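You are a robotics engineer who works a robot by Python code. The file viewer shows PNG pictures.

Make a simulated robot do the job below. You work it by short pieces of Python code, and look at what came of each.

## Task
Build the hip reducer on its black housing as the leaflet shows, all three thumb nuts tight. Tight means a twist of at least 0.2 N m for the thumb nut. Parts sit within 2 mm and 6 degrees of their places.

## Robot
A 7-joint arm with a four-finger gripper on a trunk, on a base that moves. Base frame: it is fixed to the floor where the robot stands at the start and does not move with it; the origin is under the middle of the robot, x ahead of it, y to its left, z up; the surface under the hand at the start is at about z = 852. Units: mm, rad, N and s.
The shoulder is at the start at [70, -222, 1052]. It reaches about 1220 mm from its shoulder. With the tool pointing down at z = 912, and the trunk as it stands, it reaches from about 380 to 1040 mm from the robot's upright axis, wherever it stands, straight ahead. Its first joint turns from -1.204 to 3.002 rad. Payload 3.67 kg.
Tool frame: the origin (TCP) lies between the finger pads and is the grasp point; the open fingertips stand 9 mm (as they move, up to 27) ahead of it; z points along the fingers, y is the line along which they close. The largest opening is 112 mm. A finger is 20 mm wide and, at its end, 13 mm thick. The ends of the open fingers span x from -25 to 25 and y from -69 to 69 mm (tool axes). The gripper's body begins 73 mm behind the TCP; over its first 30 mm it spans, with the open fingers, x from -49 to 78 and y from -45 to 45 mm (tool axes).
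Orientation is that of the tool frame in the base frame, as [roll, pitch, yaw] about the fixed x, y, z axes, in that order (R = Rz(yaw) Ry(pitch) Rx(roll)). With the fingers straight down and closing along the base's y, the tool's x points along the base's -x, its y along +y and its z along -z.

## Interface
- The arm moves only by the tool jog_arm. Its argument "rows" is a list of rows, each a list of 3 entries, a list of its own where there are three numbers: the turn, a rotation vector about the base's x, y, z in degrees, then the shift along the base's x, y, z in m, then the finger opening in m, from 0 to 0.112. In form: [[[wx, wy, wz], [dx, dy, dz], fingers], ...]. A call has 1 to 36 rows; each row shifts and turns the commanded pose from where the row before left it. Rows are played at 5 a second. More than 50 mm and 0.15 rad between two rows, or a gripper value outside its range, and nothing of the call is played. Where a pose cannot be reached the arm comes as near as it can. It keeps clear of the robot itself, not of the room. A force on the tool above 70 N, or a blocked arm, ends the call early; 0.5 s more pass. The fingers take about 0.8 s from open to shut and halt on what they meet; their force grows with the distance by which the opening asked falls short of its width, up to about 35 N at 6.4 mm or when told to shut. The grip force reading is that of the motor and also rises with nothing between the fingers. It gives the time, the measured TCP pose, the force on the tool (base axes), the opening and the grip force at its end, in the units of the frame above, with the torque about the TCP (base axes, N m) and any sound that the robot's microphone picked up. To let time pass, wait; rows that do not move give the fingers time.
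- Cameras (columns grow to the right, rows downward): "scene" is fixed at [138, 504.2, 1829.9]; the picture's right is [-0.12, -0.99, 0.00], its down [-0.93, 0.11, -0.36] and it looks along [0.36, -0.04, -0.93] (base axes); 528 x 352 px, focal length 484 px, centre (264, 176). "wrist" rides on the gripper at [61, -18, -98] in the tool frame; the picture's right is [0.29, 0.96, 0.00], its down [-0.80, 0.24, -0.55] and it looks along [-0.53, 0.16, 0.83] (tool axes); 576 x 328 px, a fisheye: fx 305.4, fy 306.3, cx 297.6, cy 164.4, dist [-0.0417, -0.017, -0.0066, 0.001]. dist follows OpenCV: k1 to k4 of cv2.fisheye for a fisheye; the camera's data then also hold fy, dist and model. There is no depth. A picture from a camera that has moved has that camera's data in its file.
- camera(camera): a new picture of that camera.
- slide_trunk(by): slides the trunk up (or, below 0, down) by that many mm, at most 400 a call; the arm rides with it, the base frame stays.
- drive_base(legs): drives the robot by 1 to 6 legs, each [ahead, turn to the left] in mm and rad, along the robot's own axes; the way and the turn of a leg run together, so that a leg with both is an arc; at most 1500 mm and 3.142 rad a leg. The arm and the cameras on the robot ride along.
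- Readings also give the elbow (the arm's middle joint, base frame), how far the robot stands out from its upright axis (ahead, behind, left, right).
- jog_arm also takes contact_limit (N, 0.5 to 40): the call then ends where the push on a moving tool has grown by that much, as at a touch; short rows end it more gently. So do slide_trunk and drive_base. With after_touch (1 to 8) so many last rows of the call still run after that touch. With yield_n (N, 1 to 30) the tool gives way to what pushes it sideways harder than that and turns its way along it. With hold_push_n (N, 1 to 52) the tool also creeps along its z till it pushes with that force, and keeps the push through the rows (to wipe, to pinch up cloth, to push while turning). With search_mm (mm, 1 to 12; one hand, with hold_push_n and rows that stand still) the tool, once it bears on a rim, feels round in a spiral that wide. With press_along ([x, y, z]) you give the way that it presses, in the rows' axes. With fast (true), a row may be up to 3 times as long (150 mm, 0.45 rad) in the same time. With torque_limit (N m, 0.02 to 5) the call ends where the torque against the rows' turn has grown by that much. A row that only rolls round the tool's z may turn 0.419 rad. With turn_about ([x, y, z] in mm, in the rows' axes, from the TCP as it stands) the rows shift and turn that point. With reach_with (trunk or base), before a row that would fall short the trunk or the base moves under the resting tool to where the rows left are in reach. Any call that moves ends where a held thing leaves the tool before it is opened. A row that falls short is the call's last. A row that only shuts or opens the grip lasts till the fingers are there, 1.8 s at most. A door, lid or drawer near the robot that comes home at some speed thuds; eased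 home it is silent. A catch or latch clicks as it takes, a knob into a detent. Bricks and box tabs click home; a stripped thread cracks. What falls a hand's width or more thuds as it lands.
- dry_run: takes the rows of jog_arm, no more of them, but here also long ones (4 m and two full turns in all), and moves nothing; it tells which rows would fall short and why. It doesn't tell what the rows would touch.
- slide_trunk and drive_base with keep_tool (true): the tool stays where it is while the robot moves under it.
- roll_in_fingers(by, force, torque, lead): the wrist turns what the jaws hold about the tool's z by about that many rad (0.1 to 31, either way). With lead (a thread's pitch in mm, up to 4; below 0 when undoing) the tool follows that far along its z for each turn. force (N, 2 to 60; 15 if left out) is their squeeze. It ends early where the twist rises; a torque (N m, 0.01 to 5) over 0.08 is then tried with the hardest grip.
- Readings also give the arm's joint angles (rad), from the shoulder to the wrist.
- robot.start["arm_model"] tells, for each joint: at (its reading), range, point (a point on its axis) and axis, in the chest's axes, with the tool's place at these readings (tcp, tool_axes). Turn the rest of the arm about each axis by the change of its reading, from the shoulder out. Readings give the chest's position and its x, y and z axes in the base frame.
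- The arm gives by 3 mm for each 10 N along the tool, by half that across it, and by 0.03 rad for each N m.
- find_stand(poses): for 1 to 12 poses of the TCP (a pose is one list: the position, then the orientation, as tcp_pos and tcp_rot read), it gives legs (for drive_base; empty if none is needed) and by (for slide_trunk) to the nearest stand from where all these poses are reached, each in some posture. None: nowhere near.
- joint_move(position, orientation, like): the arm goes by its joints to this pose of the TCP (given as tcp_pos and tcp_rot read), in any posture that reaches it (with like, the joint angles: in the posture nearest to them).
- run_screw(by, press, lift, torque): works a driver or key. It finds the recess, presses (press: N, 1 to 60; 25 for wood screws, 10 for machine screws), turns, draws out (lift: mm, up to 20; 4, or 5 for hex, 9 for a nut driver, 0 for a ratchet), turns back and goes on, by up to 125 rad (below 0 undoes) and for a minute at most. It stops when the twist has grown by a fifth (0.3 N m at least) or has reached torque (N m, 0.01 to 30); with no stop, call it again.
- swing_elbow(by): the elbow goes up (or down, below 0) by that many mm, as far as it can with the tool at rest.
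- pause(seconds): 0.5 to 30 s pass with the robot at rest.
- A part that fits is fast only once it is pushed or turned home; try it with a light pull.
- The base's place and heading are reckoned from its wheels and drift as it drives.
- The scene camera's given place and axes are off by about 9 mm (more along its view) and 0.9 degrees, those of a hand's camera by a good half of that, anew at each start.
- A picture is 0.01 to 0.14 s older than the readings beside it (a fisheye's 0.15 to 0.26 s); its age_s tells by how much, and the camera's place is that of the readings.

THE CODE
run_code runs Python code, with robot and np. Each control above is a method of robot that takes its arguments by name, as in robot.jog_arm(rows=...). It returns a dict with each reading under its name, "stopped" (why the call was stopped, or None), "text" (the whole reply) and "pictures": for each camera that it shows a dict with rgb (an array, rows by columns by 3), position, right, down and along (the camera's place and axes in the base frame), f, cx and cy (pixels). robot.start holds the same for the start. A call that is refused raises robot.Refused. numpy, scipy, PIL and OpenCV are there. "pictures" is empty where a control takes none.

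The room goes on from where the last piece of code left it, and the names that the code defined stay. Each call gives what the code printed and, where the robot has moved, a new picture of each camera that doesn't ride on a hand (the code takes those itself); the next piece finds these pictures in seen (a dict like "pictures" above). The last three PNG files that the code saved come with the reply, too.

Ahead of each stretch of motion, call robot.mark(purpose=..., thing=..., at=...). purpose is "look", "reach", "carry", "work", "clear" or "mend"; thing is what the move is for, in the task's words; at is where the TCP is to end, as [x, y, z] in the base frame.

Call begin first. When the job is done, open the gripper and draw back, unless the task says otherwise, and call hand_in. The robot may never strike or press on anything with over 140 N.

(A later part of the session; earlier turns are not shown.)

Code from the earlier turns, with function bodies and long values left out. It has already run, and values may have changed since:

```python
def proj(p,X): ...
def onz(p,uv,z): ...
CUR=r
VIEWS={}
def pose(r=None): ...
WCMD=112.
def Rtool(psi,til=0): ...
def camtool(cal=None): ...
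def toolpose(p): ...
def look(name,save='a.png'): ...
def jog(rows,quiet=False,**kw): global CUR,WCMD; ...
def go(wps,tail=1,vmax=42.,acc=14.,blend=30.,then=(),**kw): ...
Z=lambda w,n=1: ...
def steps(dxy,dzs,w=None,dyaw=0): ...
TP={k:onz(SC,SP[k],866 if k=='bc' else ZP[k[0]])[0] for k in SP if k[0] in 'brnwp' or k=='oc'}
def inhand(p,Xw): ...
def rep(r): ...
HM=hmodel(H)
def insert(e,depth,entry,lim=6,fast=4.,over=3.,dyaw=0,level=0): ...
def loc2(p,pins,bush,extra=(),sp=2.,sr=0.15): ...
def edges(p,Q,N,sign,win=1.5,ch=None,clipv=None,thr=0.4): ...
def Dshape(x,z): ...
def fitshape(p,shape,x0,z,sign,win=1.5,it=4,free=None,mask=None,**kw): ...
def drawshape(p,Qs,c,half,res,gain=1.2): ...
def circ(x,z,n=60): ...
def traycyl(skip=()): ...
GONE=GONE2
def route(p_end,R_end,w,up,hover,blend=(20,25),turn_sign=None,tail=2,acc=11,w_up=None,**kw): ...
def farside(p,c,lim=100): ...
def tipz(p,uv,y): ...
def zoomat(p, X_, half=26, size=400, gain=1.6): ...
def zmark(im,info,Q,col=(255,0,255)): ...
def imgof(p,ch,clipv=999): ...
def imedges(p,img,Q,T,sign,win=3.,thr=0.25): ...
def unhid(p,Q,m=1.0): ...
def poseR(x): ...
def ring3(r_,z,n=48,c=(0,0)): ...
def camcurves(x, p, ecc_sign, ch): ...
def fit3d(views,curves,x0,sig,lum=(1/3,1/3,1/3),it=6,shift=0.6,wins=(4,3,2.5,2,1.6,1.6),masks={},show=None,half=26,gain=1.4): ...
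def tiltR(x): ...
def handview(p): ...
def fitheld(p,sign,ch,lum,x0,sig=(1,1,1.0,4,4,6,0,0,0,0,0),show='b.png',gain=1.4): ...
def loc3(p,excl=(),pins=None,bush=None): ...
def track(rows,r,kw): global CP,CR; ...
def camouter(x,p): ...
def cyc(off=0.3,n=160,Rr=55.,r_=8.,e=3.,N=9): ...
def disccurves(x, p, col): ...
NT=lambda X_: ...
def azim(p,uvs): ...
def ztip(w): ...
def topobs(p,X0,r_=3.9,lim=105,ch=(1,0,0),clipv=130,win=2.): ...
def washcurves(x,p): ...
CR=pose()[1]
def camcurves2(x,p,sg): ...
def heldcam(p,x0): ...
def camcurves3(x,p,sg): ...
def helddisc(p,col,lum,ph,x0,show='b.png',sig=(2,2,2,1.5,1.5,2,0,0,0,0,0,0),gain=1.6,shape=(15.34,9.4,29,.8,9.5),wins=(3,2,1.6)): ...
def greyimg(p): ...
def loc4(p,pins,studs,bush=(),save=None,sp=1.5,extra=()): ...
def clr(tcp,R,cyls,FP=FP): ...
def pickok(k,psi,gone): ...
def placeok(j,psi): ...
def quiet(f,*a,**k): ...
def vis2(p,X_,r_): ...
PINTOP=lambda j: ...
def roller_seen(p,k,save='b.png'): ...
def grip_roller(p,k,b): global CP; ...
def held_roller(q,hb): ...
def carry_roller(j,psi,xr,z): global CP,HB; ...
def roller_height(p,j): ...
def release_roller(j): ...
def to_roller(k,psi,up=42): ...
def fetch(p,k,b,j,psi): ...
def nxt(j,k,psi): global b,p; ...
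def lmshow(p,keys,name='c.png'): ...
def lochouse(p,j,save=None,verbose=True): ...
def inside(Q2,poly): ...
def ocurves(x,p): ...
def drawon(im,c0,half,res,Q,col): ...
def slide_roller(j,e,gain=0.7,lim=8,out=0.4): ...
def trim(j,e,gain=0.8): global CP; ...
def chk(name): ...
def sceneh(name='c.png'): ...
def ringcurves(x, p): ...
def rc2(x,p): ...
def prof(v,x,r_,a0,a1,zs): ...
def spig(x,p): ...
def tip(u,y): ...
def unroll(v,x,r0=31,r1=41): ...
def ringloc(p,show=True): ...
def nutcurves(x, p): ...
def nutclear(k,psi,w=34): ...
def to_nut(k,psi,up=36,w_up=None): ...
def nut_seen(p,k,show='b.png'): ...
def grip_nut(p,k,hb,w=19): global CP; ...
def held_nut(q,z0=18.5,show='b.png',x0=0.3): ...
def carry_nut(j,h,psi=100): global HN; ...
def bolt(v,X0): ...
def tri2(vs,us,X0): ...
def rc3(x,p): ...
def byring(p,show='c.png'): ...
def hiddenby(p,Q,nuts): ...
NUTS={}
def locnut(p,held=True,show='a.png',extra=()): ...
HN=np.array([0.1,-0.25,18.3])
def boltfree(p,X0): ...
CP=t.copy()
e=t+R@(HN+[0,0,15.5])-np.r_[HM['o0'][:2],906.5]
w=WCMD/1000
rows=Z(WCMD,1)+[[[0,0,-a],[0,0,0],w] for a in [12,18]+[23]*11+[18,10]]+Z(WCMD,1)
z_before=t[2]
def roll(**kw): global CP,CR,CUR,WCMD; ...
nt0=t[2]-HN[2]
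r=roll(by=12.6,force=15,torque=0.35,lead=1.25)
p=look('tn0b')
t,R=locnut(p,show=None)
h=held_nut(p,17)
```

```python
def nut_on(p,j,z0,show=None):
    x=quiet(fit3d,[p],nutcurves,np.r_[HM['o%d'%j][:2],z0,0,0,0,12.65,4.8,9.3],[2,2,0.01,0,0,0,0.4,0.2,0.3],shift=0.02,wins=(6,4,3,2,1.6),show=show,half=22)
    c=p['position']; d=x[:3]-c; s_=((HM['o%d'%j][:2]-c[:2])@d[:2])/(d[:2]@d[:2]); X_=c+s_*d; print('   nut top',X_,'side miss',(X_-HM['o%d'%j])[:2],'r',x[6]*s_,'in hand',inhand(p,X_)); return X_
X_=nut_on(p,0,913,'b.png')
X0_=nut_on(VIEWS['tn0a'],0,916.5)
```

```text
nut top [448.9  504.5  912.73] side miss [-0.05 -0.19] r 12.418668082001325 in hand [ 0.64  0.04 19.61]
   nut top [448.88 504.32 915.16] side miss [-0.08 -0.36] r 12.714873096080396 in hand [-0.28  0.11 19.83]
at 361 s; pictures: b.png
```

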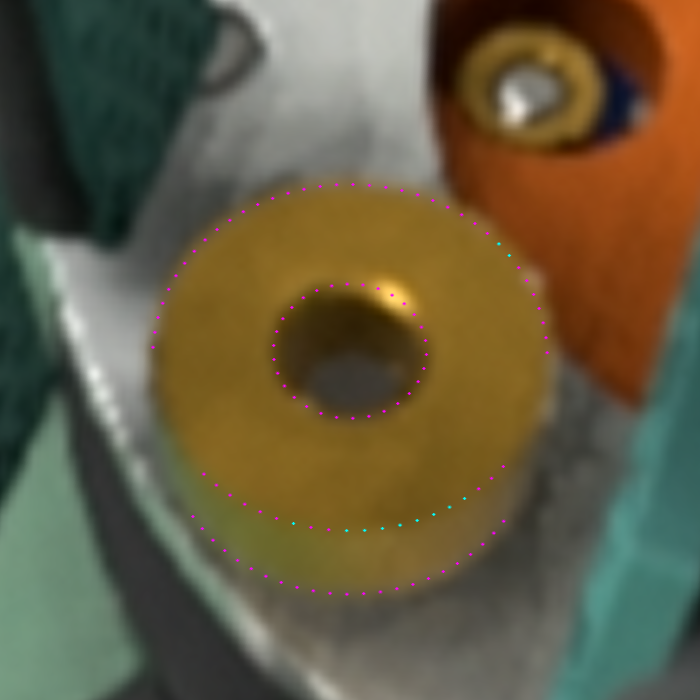

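```python
r=roll(by=20,force=15,torque=0.35,lead=1.25); print(r['text'])
p=look('tn0c'); t,R=locnut(p,show=None); print(t); X_=nut_on(p,0,911.5,'b.png')
```

```text
t=398.6 p=[447.9 506.5 930.3] yaw=-55.15 tilt=[-0.44 -0.03] F=[0.1, 0.2, -0.6] T=[0.01, -0.01, 0.01] w=36.6 g=0.0 q7=-0.122 {'stopped': 'the twist at the wrist rose to the torque asked for', 'mean force': [-0.11, 0.19, 0.04], 'fingers rolled': 7.4, 'strokes': 5}
{'stopped': 'the twist at the wrist rose to the torque asked for', 'mean force': [-0.11, 0.19, 0.04], 'fingers rolled': 7.4, 'strokes': 5}
['strokes: 5', 'stopped: the twist at the wrist rose to the torque asked for']
t: 398.6
tcp_pos: [447.9, 506.5, 930.3]
tcp_rot: [-3.135, -0.004, 2.179]
force: [0.1, 0.2, -0.6]
mean force: [-0.11, 0.19, 0.04]
torque: [0.01, -0.01, 0.01]
width: 36.6
grasp_force: 0.0
joint angles: [2.04, 0.386, 1.199, 1.819, 1.967, 1.302, -0.122]
elbow: [641.4, 79.2, 1265.7]
trunk travel left (down, up): [-501.0, 339.0]
robot x, y, heading: [-1.8, -1.0, 0.761]
stands out: [730.0, 280.0, 300.0, 469.0]
chest position: [0.4, 0.7, 1053.1]
chest axes: [[0.7236, 0.6902, -0.0002], [-0.6902, 0.7236, 0.0003], [0.0003, 0.0, 1.0]]
fingers rolled: 7.4
strokes: 5
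stopped: the twist at the wrist rose to the torque asked for
pnp [ 0.65 -1.31 -0.68 -0.03 -0.    0.07] res [0.2, -0.5, -0.1, 0.2, 0.0, 0.3]
   used ['o2', 'i0', 'i3']
[449.9  504.56 929.44]
   nut top [448.99 504.74 911.46] side miss [0.04 0.05] r 12.472001359550257 in hand [ 0.62 -0.5  17.99]
at 399 s; pictures: scene, a.png, b.png
```

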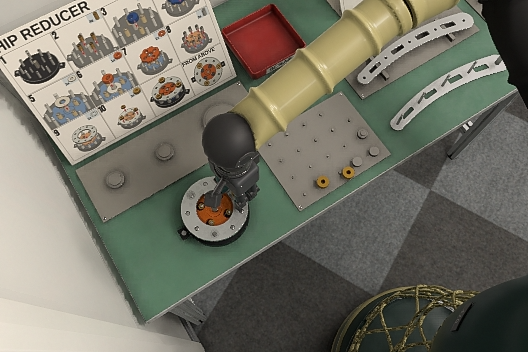

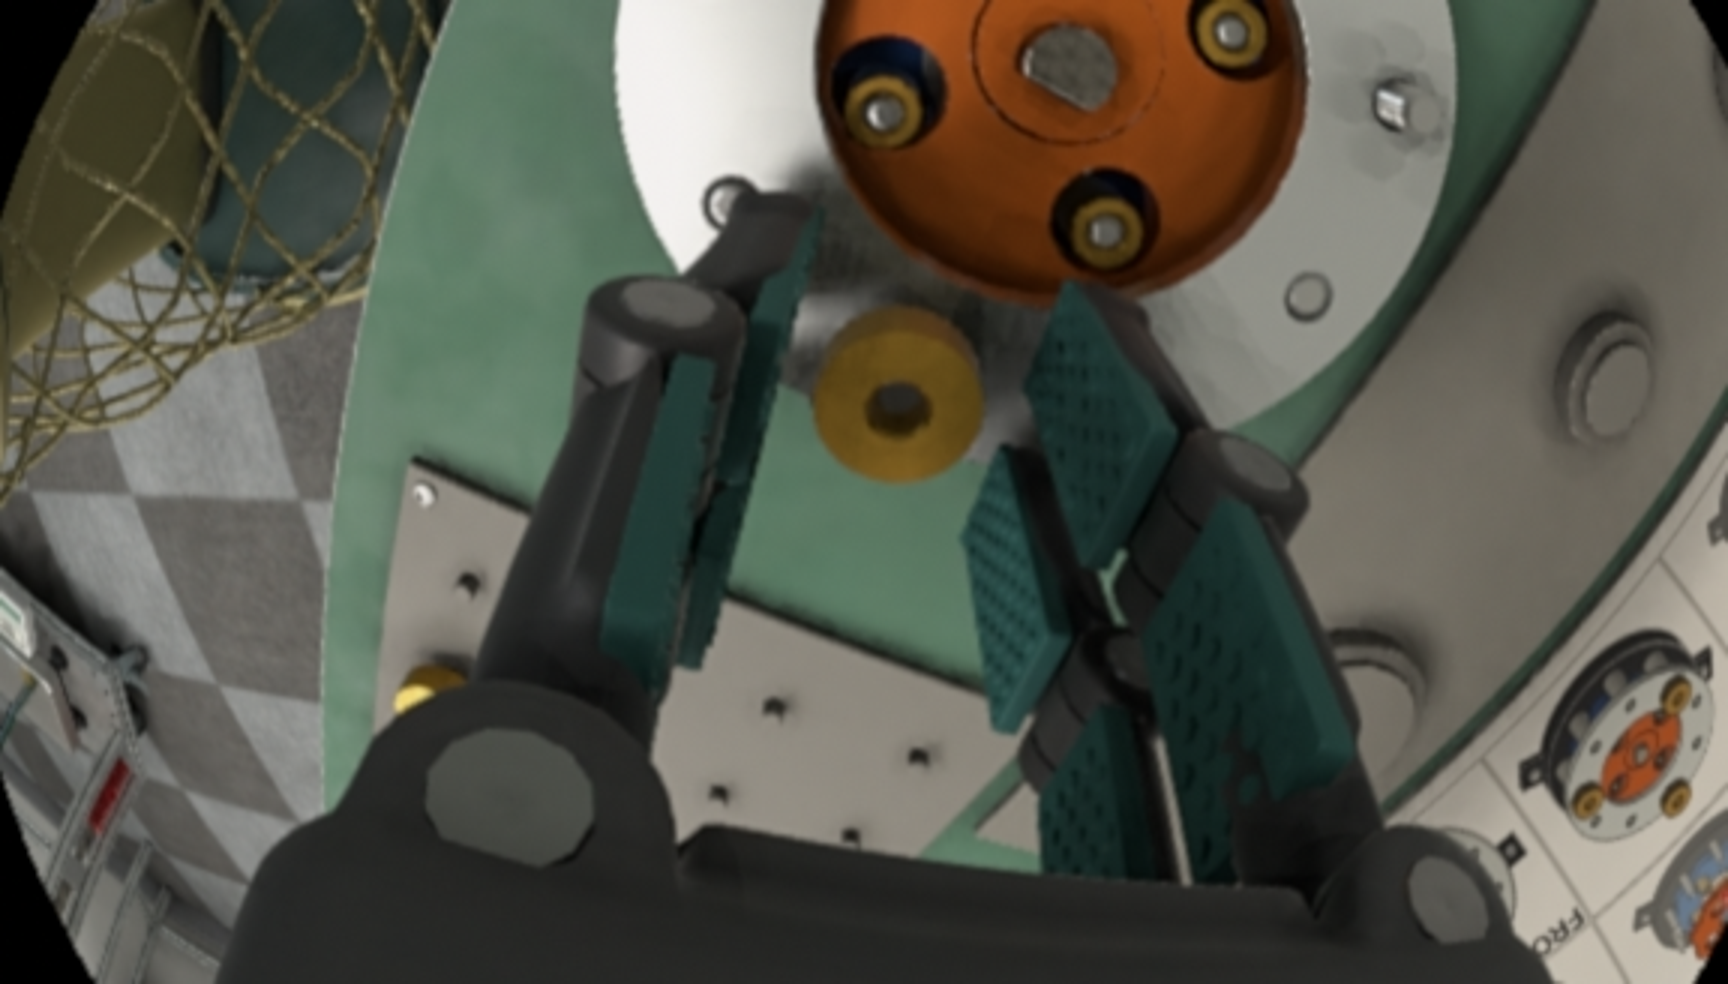

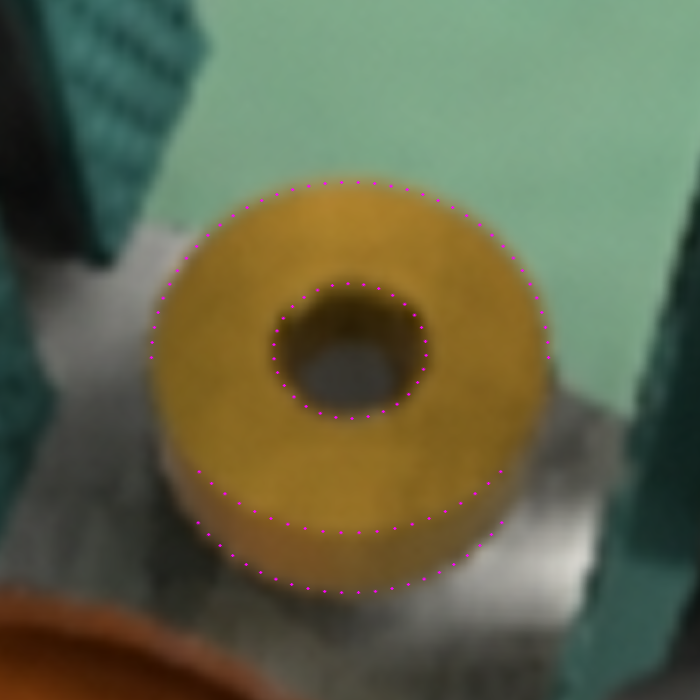

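```python
NUTS[0]=np.r_[HM['o0'][:2],911.5]; CP=0.5*(CP+t)
print(nutclear('n1',25))
robot.mark(purpose='clear',thing='thumb nut',at=(CP+[0,0,20]).tolist())
def to_nut(k,psi,up=32):
    R=Rtool(psi); tg=TP[k]-R@[0.3,0,36]
    robot.mark(purpose='reach',thing='thumb nut',at=(tg-[0,0,17]).tolist())
    route(tg,R,34,up,40,blend=(14,24),acc=11,w_up=WCMD)
    return look('p'+k)
p=to_nut('n1',25)
hb=held_nut(p,36); t,R=toolpose(p); print('by reading',inhand(p,np.array(onz(p,proj(p,t+R@hb)[0],869.6)).ravel()), t-CP)
```

```text
(np.float64(13.7), 'pg8')
t=402.3 p=[458.9 322.8 905.6] yaw=24.84 tilt=[ 0.07 -0.01] F=[-0.1, 0.5, 0.9] T=[-0.03, 0.02, -0.01] w=34.3 g=0.0 q7=-1.393 {'mean force': [-0.49, -0.16, 0.01]}
   rows 18 read-cmd [-0.4  -0.17 -0.  ]
   nut in hand [-0.68 -0.35 37.34] [12.62  4.43  9.36]
by reading [-0.11 -0.54 36.08] [-0.07 -0.17  0.08]
at 402 s; pictures: scene, a.png, b.png
```

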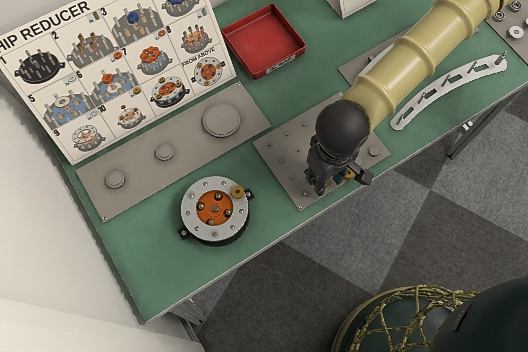

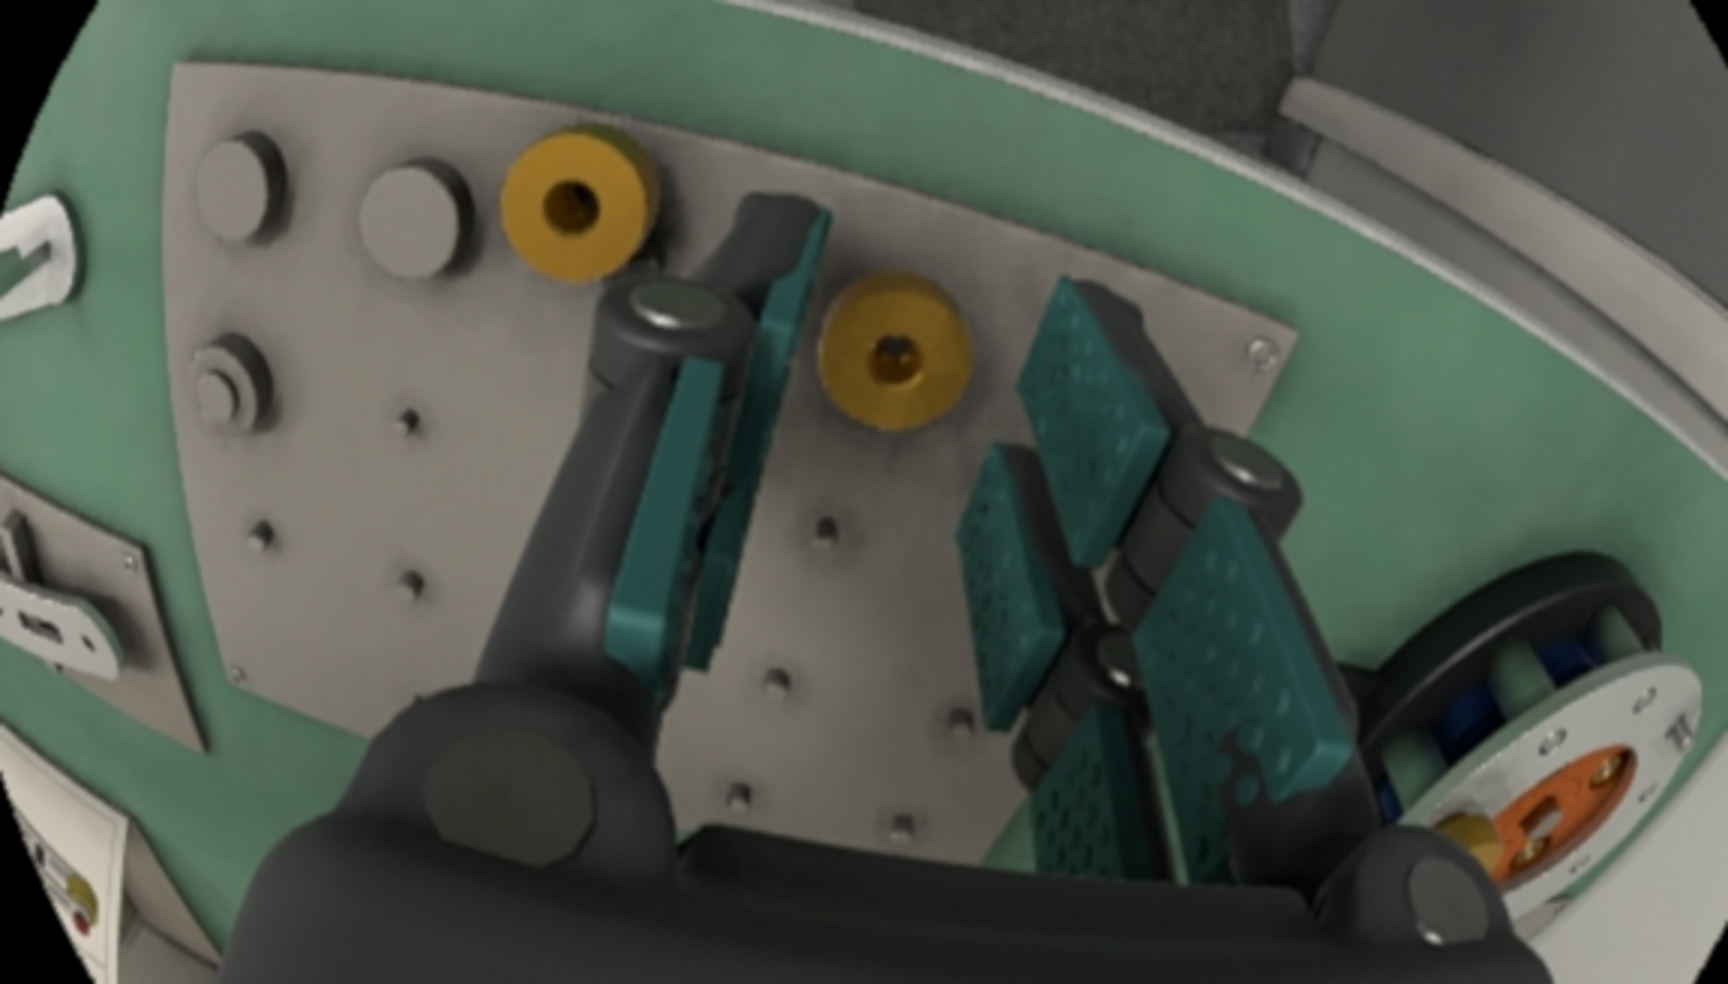

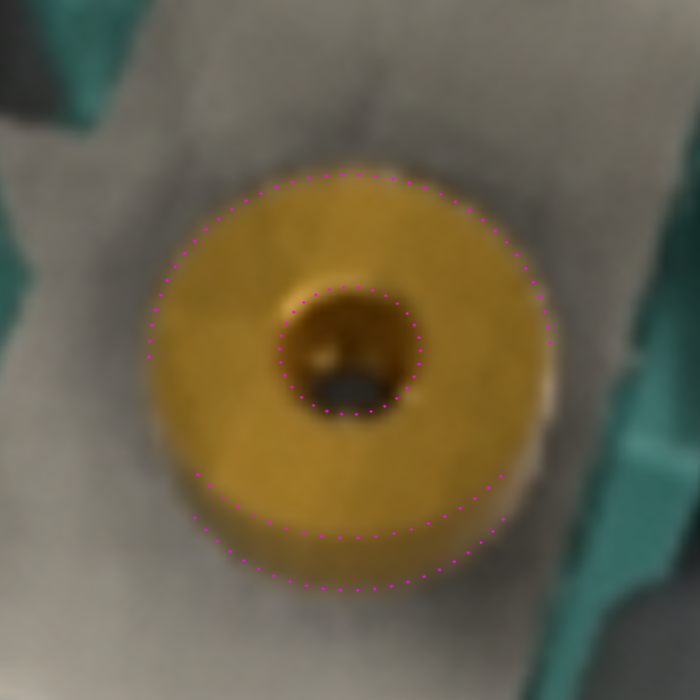

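```python
def take_nut(k,hb,zt=18.6):
    t,R=toolpose(p); d=R@(np.array(hb)-[0.3,-0.2,zt])
    go([(CP+d,CR,30.5)],acc=5,tail=2)
    q=look('g%sa'%k,None); h=held_nut(q,zt,None); t,R=toolpose(q); dx=h[0]-0.25
    pre=[[[0,0,0],(R@np.r_[dx,0,0]/1000).tolist(),0.0305]] if abs(dx)>0.7 else []
    jog(pre+Z(18.5,2)); GONE.append(k)
    q=look('g%sb'%k,None); h=held_nut(q,zt); tc,_=camtool(); ray=h-tc; h2=tc+ray*(-0.2-tc[1])/ray[1]; print('   if y=-0.2',h2); return q,(h+h2)/2
q,h=take_nut('n1',[-0.3,-0.45,36.5])
def carry_nut(j,h,psi=100):
    global HN
    HN=np.array([h[0],-0.2,h[2]]); R=Rtool(psi); tg=np.r_[HM['o%d'%j][:2],906.5+5]-R@(HN+[0,0,15])
    robot.mark(purpose='carry',thing='thumb nut',at=(tg-[0,0,9]).tolist())
    go([(CP+[0,0,76],CR,None),(np.r_[tg[:2],966],R,None),(tg,R,None)],acc=10,blend=[36,13],tail=2)
    return look('hn%d'%j)
if abs(h[0]-0.25)<1.0 and CUR['width']<24.3:
    p=carry_nut(6,h); t,R=locnut(p,show='c.png'); e=t+R@(HN+[0,0,15])-np.r_[HM['o6'][:2],906.5]; print(t,e,CP)
```

```text
t=403.6 p=[460.5 323.2 887.8] yaw=24.84 tilt=[-0.04  0.08] F=[-0.4, 0.6, -0.4] T=[0.01, 0.0, 0.0] w=30.3 g=0.0 q7=-1.386 {'mean force': [0.13, 0.13, 0.2]}
   rows 6 read-cmd [0.59 0.23 0.1 ]
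   nut in hand [ 1.55  1.01 18.5 ] [12.62  4.83  9.3 ]
t=405.0 p=[459.3 322.2 887.8] yaw=24.84 tilt=[-0.04  0.08] F=[-0.8, -1.3, -0.5] T=[0.0, 0.03, 0.0] w=24.1 g=20.0 q7=-1.381 {'mean force': [0.07, 0.09, 0.12]}
   rows 3 read-cmd [ 0.48 -0.26  0.09]
   nut in hand [ 0.42 -0.38 17.73] [12.62  4.63  9.22]
   if y=-0.2 [-0.13 -0.2  18.8 ]
t=408.7 p=[370.8 561.4 946.8] yaw=99.90 tilt=[0.1  0.31] F=[0.5, -0.3, -0.8] T=[0.0, 0.01, -0.03] w=24.1 g=20.1 q7=-2.672 {'mean force': [-0.26, 0.17, -0.56]}
   rows 18 read-cmd [-0.99  0.6   2.04]
pnp [ 0.22 -1.07  0.27 -0.05 -0.01  0.01] res [0.1, 0.0, 0.7, -0.2, 0.1, 0.5, -0.1, -0.3, -0.3, 0.3, -0.3, -0.4]
   used ['o2', 'o4', 'o7', 'i0', 'i1', 'i3']
[371.92 560.21 946.46] [ 0.25 -0.47  6.7 ] [371.64 560.89 945.07]
at 409 s; pictures: scene, b.png, a.png, c.png
```

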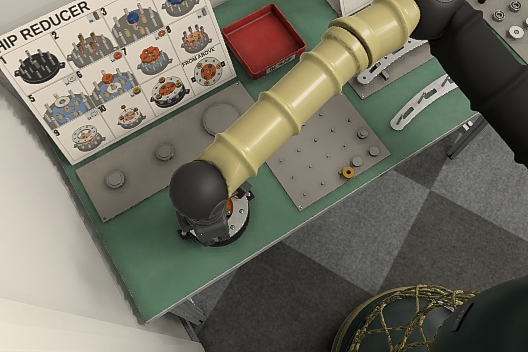

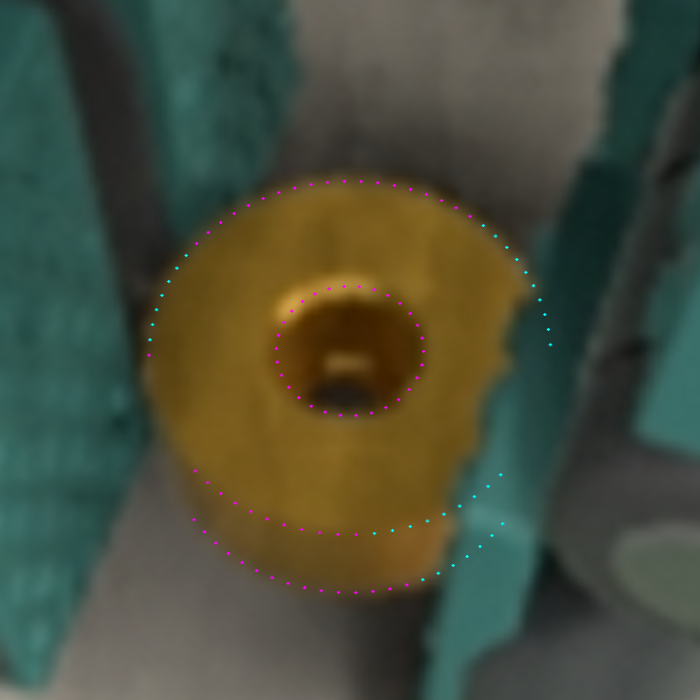

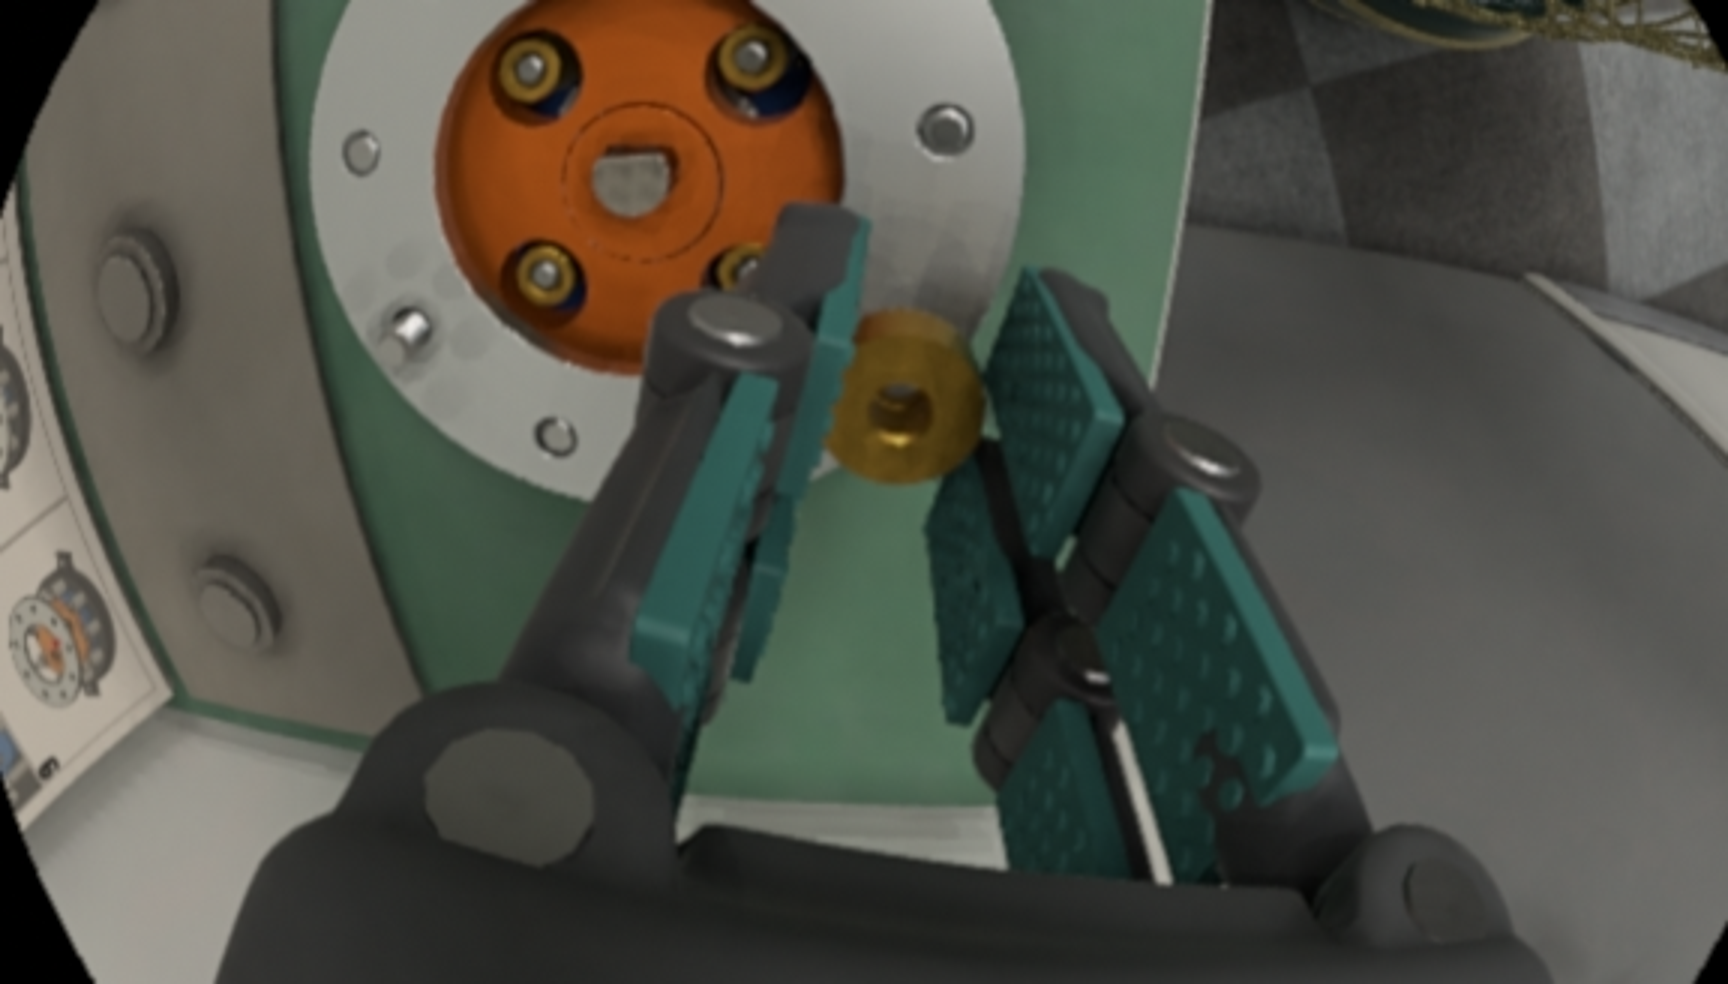

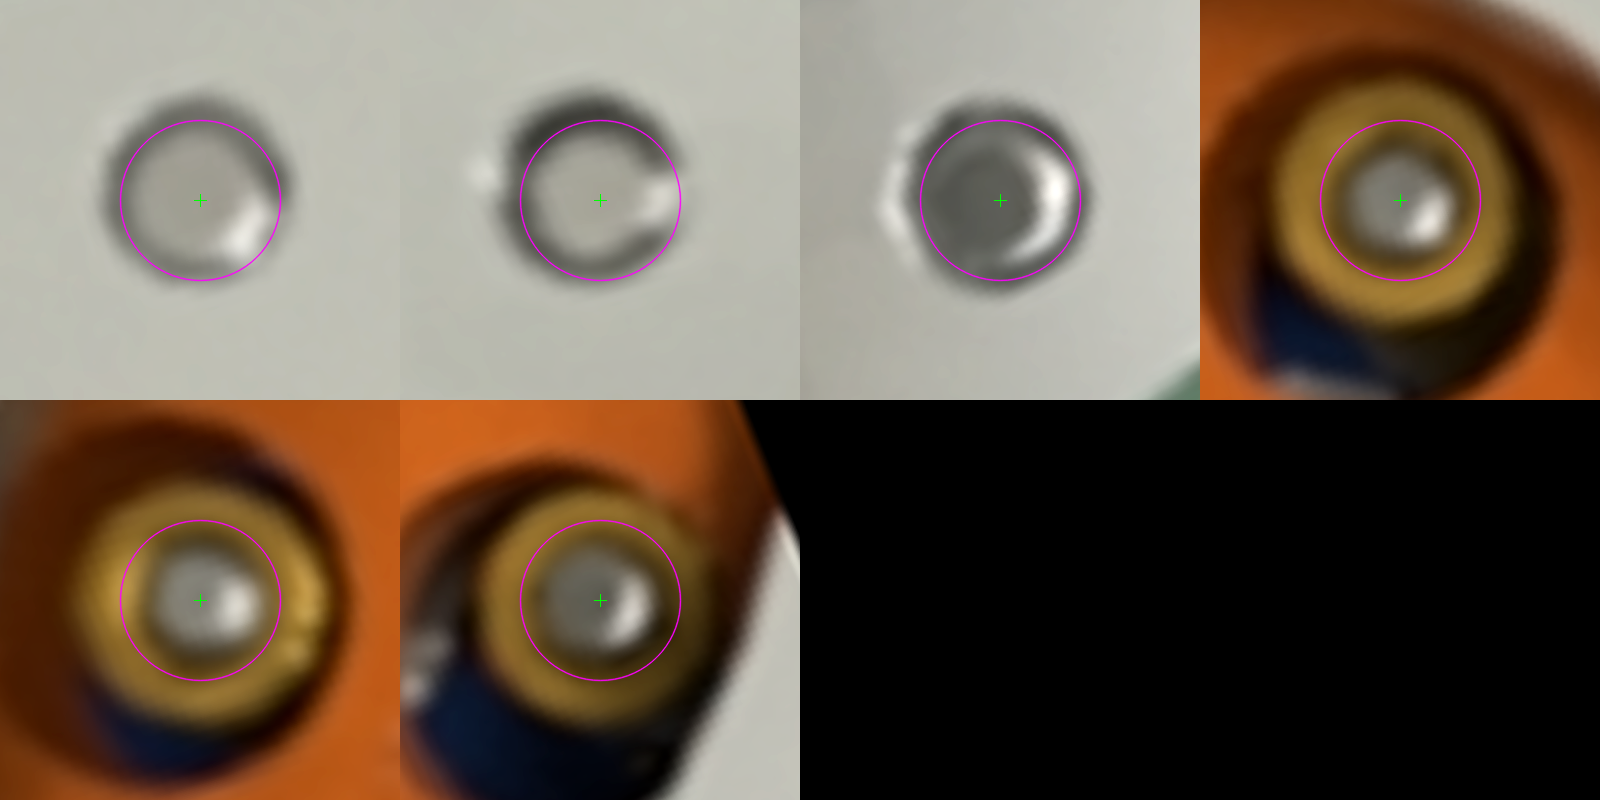

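```python
def seat_nut(j,e,t):
    global CP
    CP=t.copy()
    r=jog(steps(-e[:2]*0.7,[e[2]-2.7,2.0,1.6,1.6,1.6,1.5,1.5,1.5])+Z(WCMD,1),contact_limit=4)
    p=look('hn%db'%j,None); t,R=locnut(p,show=None); e=t+R@(HN+[0,0,15])-np.r_[HM['o%d'%j][:2],906.5]; print(t,e); CP=t.copy(); return r,e
def start_nut(j):
    a=min(345,np.degrees(3.38-CUR['joint angles'][6])); n=int(np.ceil((a-40)/23.5)); w=WCMD/1000
    rows=Z(WCMD,1)+[[[0,0,-b_],[0,0,0],w] for b_ in [10,18]+[(a-40)/n]*n+[12]]+Z(WCMD,1)
    robot.mark(purpose='work',thing='thumb nut',at=[HM['o%d'%j][0],HM['o%d'%j][1],929.8])
    r=jog(rows,hold_push_n=4,torque_limit=0.15); print('turned',a); return r
r,e=seat_nut(6,e,t)
if r['stopped'] and e[2]<-2.2:
    r=start_nut(6); p=look('tn6a'); t,R=locnut(p,show=None); print(t,t[2]-HN[2])
```

```text
t=410.6 p=[372.2 560.9 936. ] yaw=99.79 tilt=[0.21 0.33] F=[1.7, -0.9, 1.4] T=[-0.03, -0.02, 0.03] w=24.1 g=20.3 q7=-2.669 {'stopped': 'stopped in row 7: the force on the tool changed by as much as was asked'}
   rows 9 read-cmd [0.45 0.37 4.84]
pnp [-0.94 -1.08  0.02 -0.06  0.01  0.03] res [0.3, 0.2, 0.6, -0.2, 0.2, 0.5, -0.1, -0.4, -0.4, 0.2, -0.4, -0.5]
   used ['o2', 'o4', 'o7', 'i0', 'i1', 'i3']
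[371.82 560.66 935.09] [ 0.17 -0.02 -4.67]
t=416.0 p=[371.8 561.  935.4] yaw=114.74 tilt=[-0.01  0.25] F=[2.1, 0.0, 4.3] T=[0.0, -0.02, 0.02] w=24.1 g=20.3 q7=2.803 
   rows 18 read-cmd [-0.02  0.34  0.31]
turned 345
pnp [-0.17  1.96 -3.48  0.06 -0.01  0.96] res [0.1, 2.2, -0.4, -2.1, 0.5, 0.1]
   used ['o4', 'o7', 'i1']
[370.77 562.55 930.61] 912.3463297955029
at 416 s; pictures: scene, a.png
```

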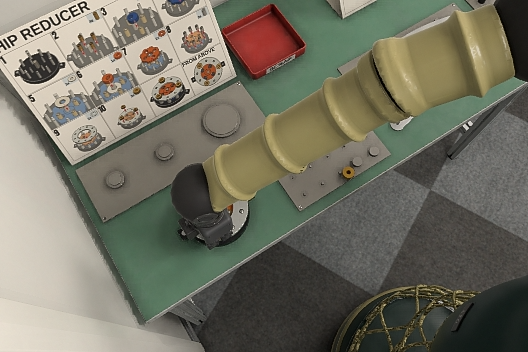

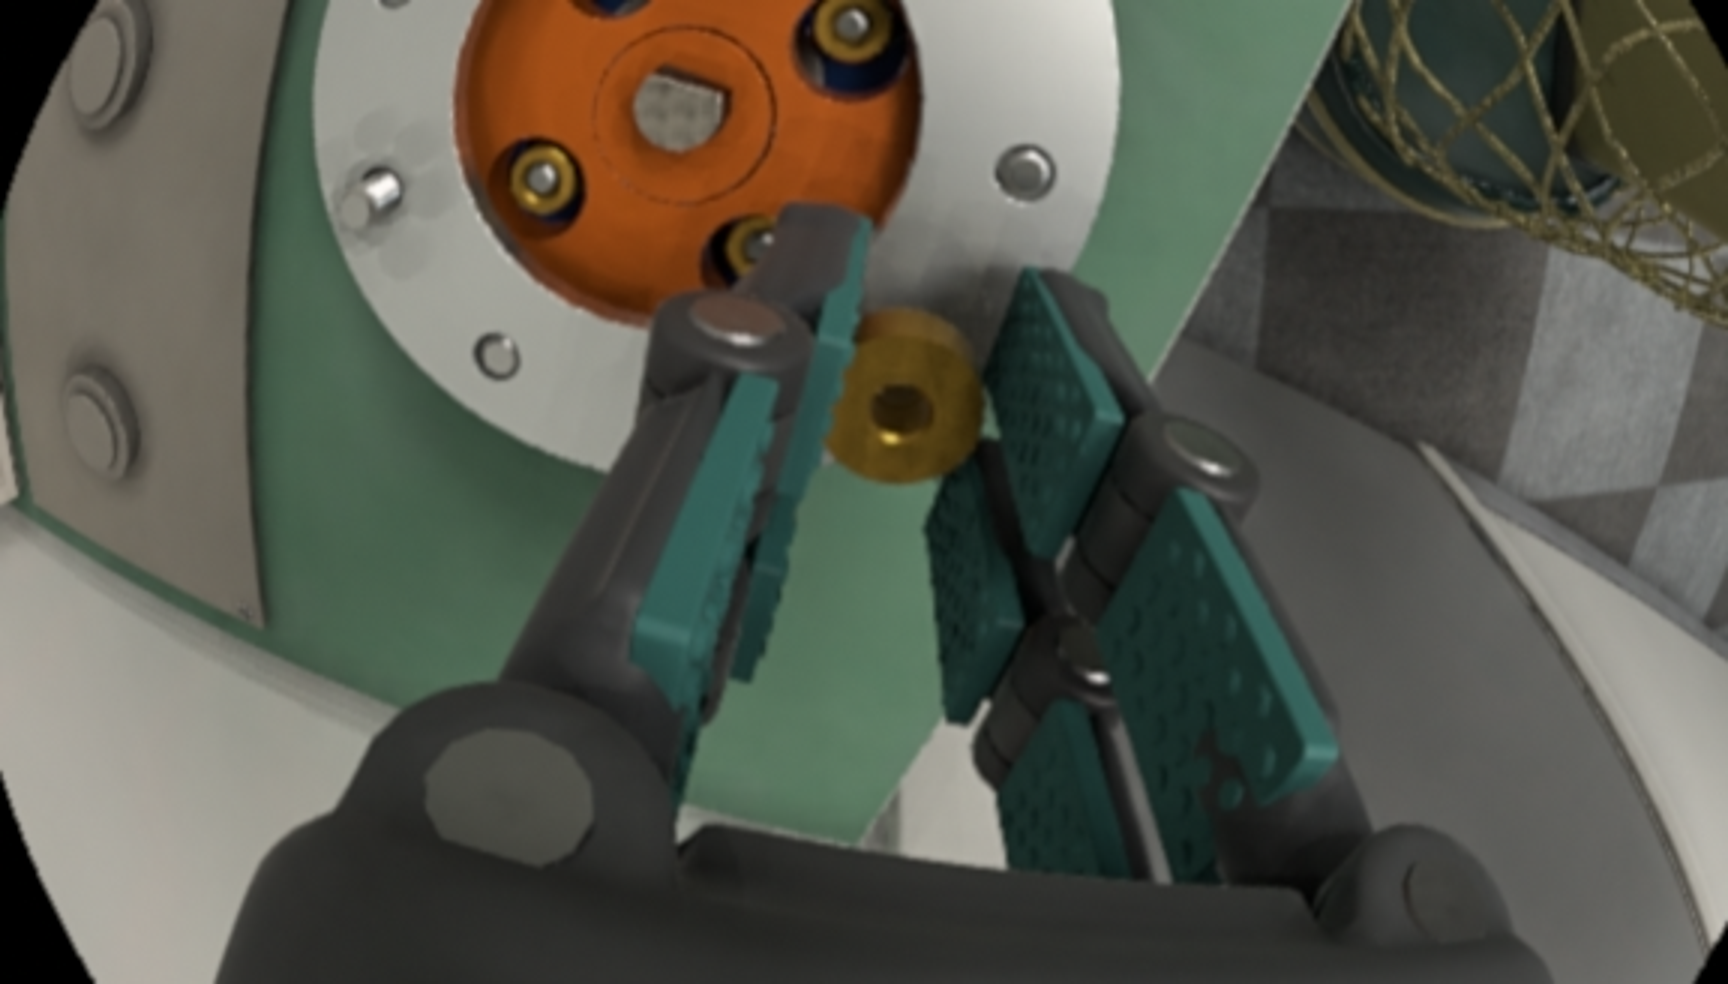

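```python
def stroke(back,fwd,pre=(0,0,0),wg=20.3):
    def ramp(a): n=int(np.ceil((a-26)/23.8)); return [13]+[(a-26)/n]*n+[13]
    rb=[[[0,0,b_],[0,0,0],0.031] for b_ in ramp(back)]; rb[0][1]=(np.array(pre)/1000).tolist()
    rf=[[[0,0,-b_],[0,0,-1.25*b_/360/1000],wg/1000] for b_ in ramp(fwd)]
    jog(Z(31,1)+rb+Z(wg,1),quiet=True); g0=CUR['width'],CUR['grasp_force'],CUR['force']
    r=jog(rf,torque_limit=0.12); print('   at grip',g0,'elbow',r['elbow']); return r
print(CUR['elbow'])
r=stroke(315,300,pre=(0.3,0,1.0))
```

```text
[392.8, 176.7, 1445.7]
t=423.9 p=[372.  560.  932.7] yaw=129.64 tilt=[ 0.06 -0.02] F=[0.5, -3.5, 3.0] T=[-0.04, -0.15, -0.03] w=23.8 g=16.5 q7=2.632 
   rows 14 read-cmd [-0.09 -0.81 -2.21]
   at grip (24.2, 17.0, [0.4, 0.5, 0.7]) elbow [427.8, 172.6, 1432.2]
at 424 s; pictures: scene
```

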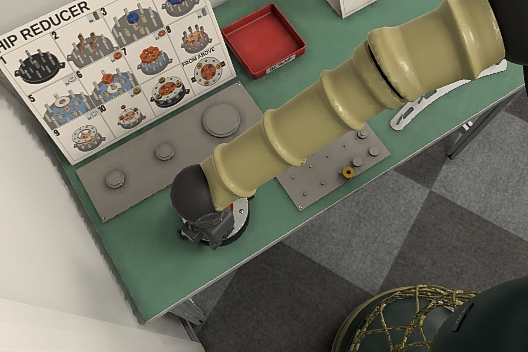

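```python
def ramp(a): n=int(np.ceil((a-26)/23.8)); return [13]+[(a-26)/n]*n+[13]
def back(a,j,pre=(0,0,0),wg=20.3):
    rb=[[[0,0,b_],[0,0,0],0.031] for b_ in ramp(a)]; rb[0][1]=(np.array(pre)/1000).tolist()
    jog(Z(31,1)+rb+Z(wg,1))
    p=look('sn%d_%d'%(j,len(VIEWS)),None); t,R=locnut(p,show=None); print('   tool',t); return nut_on(p,j,t[2]-18,'b.png')
def fwd(a):
    r=jog([[[0,0,-b_],[0,0,-1.25*b_/360/1000],WCMD/1000] for b_ in ramp(a)],torque_limit=0.12); return r
X_=back(300,6,pre=(0,-0.2,0.3))
```

```text
t=428.5 p=[371.9 560.3 932.7] yaw=69.93 tilt=[-0.08  0.21] F=[-0.7, 0.4, 0.3] T=[0.03, 0.01, -0.04] w=23.5 g=13.1 q7=-2.157 
   rows 16 read-cmd [-0.18 -0.19 -2.18]
pnp [ 0.07 -0.73 -0.01 -0.01  0.03  0.03] res [0.4, 0.2, 0.7, -0.0, 0.2, 0.3, -0.1, -0.5, -0.2, 0.0, -0.2, 0.2, -0.6, -0.3]
   used ['o1', 'o2', 'o7', 'o8', 'i0', 'i1', 'i3']
   tool [371.98 560.87 932.14]
   nut top [371.81 560.7  914.53] side miss [-0.19  0.  ] r 12.560133335881684 in hand [ 0.26  0.05 17.61]
at 429 s; pictures: scene, b.png
```

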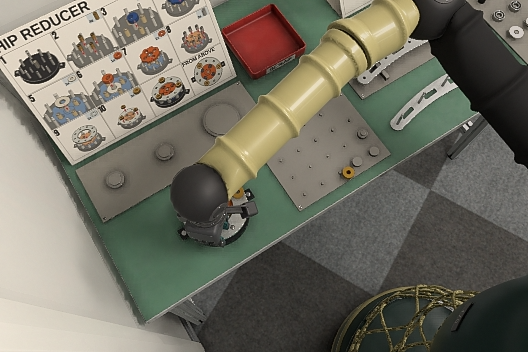

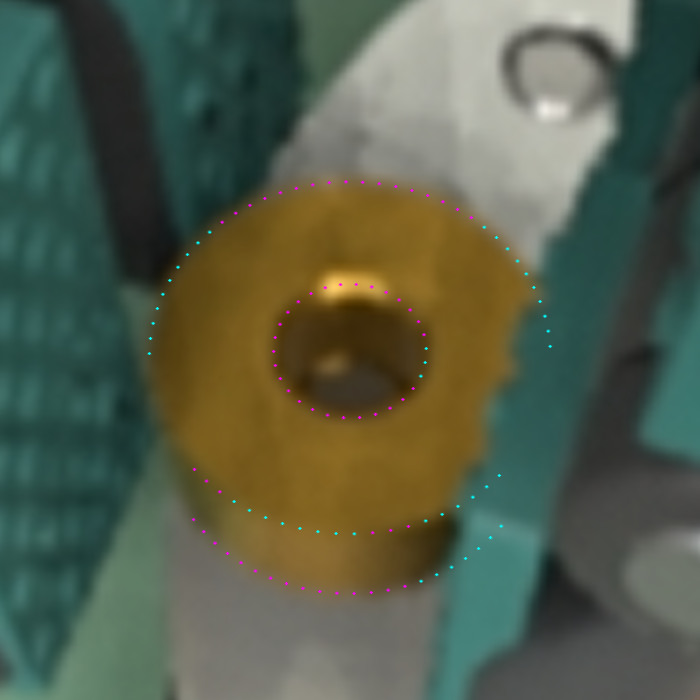

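```python
r=fwd(260); print(r['elbow'])
if not r['stopped']:
    X_=back(280,6); r=fwd(280); print(r['elbow'])
if not r['stopped']:
    X_=back(250,6)
```

```text
t=431.4 p=[371.5 561.4 931.3] yaw=169.46 tilt=[-0.16  0.41] F=[1.6, 4.4, -0.3] T=[-0.02, 0.02, 0.04] w=23.5 g=13.6 q7=2.089 
   rows 12 read-cmd [-0.55  0.94 -2.35]
[484.6, 162.9, 1396.2]
t=436.3 p=[370.9 561.5 931.9] yaw=90.05 tilt=[0.09 0.11] F=[-1.4, 0.8, -0.6] T=[0.0, -0.03, -0.03] w=23.5 g=13.8 q7=-2.498 
   rows 15 read-cmd [-1.07  0.9  -1.4 ]
pnp [ 0.62 -0.65 -0.4  -0.07 -0.02  0.01] res [0.1, 0.2, 0.1, 0.2, 0.4, -0.3, 0.3, 0.7, -0.3, -0.3, -0.2, 0.1, -0.5, -0.6]
   used ['o1', 'o2', 'o4', 'o7', 'i0', 'i1', 'i3']
   tool [371.83 560.53 931.81]
   nut top [371.89 560.65 912.09] side miss [-0.12 -0.04] r 13.363197307255035 in hand [-0.1   0.01 19.72]
t=439.4 p=[370.7 561.1 931.1] yaw=169.57 tilt=[0.1  0.25] F=[1.6, 2.5, 0.9] T=[0.16, -0.11, 0.03] w=23.5 g=12.3 q7=2.108 
   rows 13 read-cmd [-1.11  0.36 -1.01]
[489.9, 159.4, 1390.0]
t=443.3 p=[372.1 560.8 932.6] yaw=60.02 tilt=[-0.1   0.12] F=[4.9, -0.8, 0.9] T=[0.01, -0.04, -0.06] w=24.0 g=13.8 q7=-1.984 
   rows 14 read-cmd [0.46 0.01 0.64]
pnp [ 0.18 -0.69 -0.81 -0.05 -0.04  0.16] res [0.2, 0.1, 0.2, -0.0, 0.3, -0.4, 0.2, 0.1, -0.4, 0.4, -0.5, -0.3]
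   used ['o1', 'o2', 'o5', 'o8', 'i0', 'i3']
   tool [371.74 560.41 931.76]
   nut top [371.89 560.72 912.28] side miss [-0.12  0.02] r 12.499718784463685 in hand [-0.32  0.01 19.47]
at 443 s; pictures: scene, b.png
```

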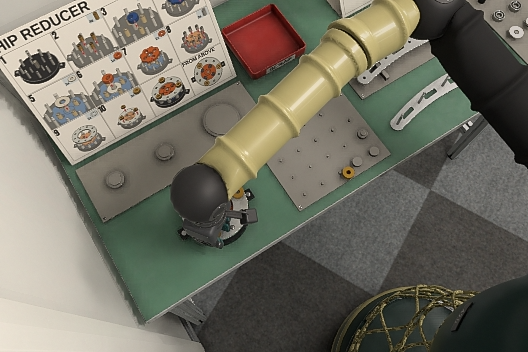

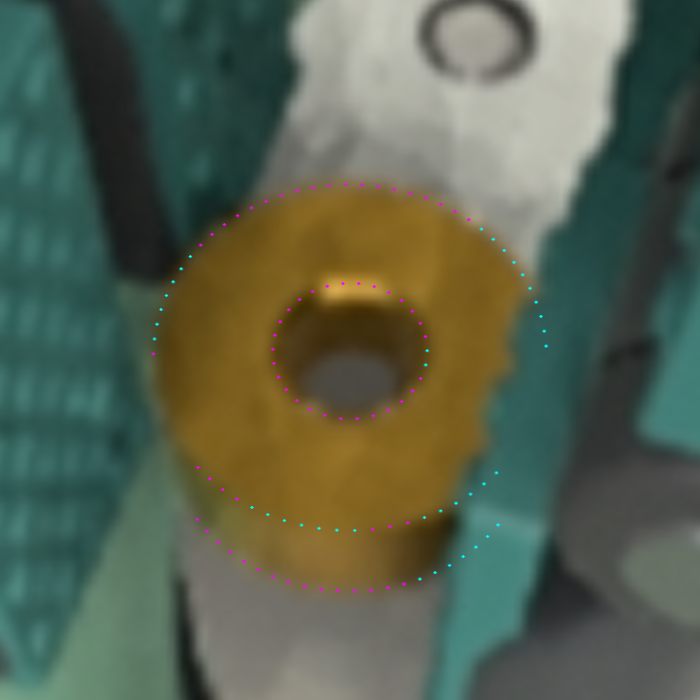

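```python
rows=[[[0,0,-b_],[0,0,-1.25*b_/360/1000],WCMD/1000] for b_ in ramp(200)]; rows[0][1][0]=0.0005
r=jog(rows,torque_limit=0.12)
r=roll(by=8,force=15,torque=0.35,lead=1.25)
p=look('tn6c'); t,R=locnut(p,show=None); print(t); X_=nut_on(p,6,911.5,'b.png')
```

```text
t=445.7 p=[371.7 561.3 931.3] yaw=-140.41 tilt=[0.2  0.21] F=[2.2, -0.5, 4.7] T=[0.03, -0.06, 0.0] w=23.4 g=12.6 q7=1.354 
   rows 10 read-cmd [-0.51  0.51 -0.06]
t=472.1 p=[372.7 560.8 929.3] yaw=-78.24 tilt=[-0.47  0.43] F=[0.1, 0.0, 0.5] T=[0.0, 0.0, 0.02] w=36.3 g=0.1 q7=0.354 {'stopped': 'the twist at the wrist rose to the torque asked for', 'mean force': [-0.21, -0.32, -0.05], 'fingers rolled': 1.92, 'strokes': 5}
{'stopped': 'the twist at the wrist rose to the torque asked for', 'mean force': [-0.21, -0.32, -0.05], 'fingers rolled': 1.92, 'strokes': 5}
['strokes: 5', 'stopped: the twist at the wrist rose to the torque asked for']
pnp [-0.22 -0.01 -1.1   0.01 -0.    0.06] res [0.3, -0.1, 0.2, -0.1, -0.4, -0.1, -0.1, 0.2, -0.0, -0.0, 0.1, 0.0]
   used ['e1', 'o2', 'o4', 'o5', 'o7', 'o8']
[372.65 560.38 928.38]
   nut top [371.95 560.66 911.22] side miss [-0.06 -0.03] r 12.462667665223933 in hand [ 0.28 -0.52 17.16]
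at 472 s; pictures: scene, a.png, b.png
```

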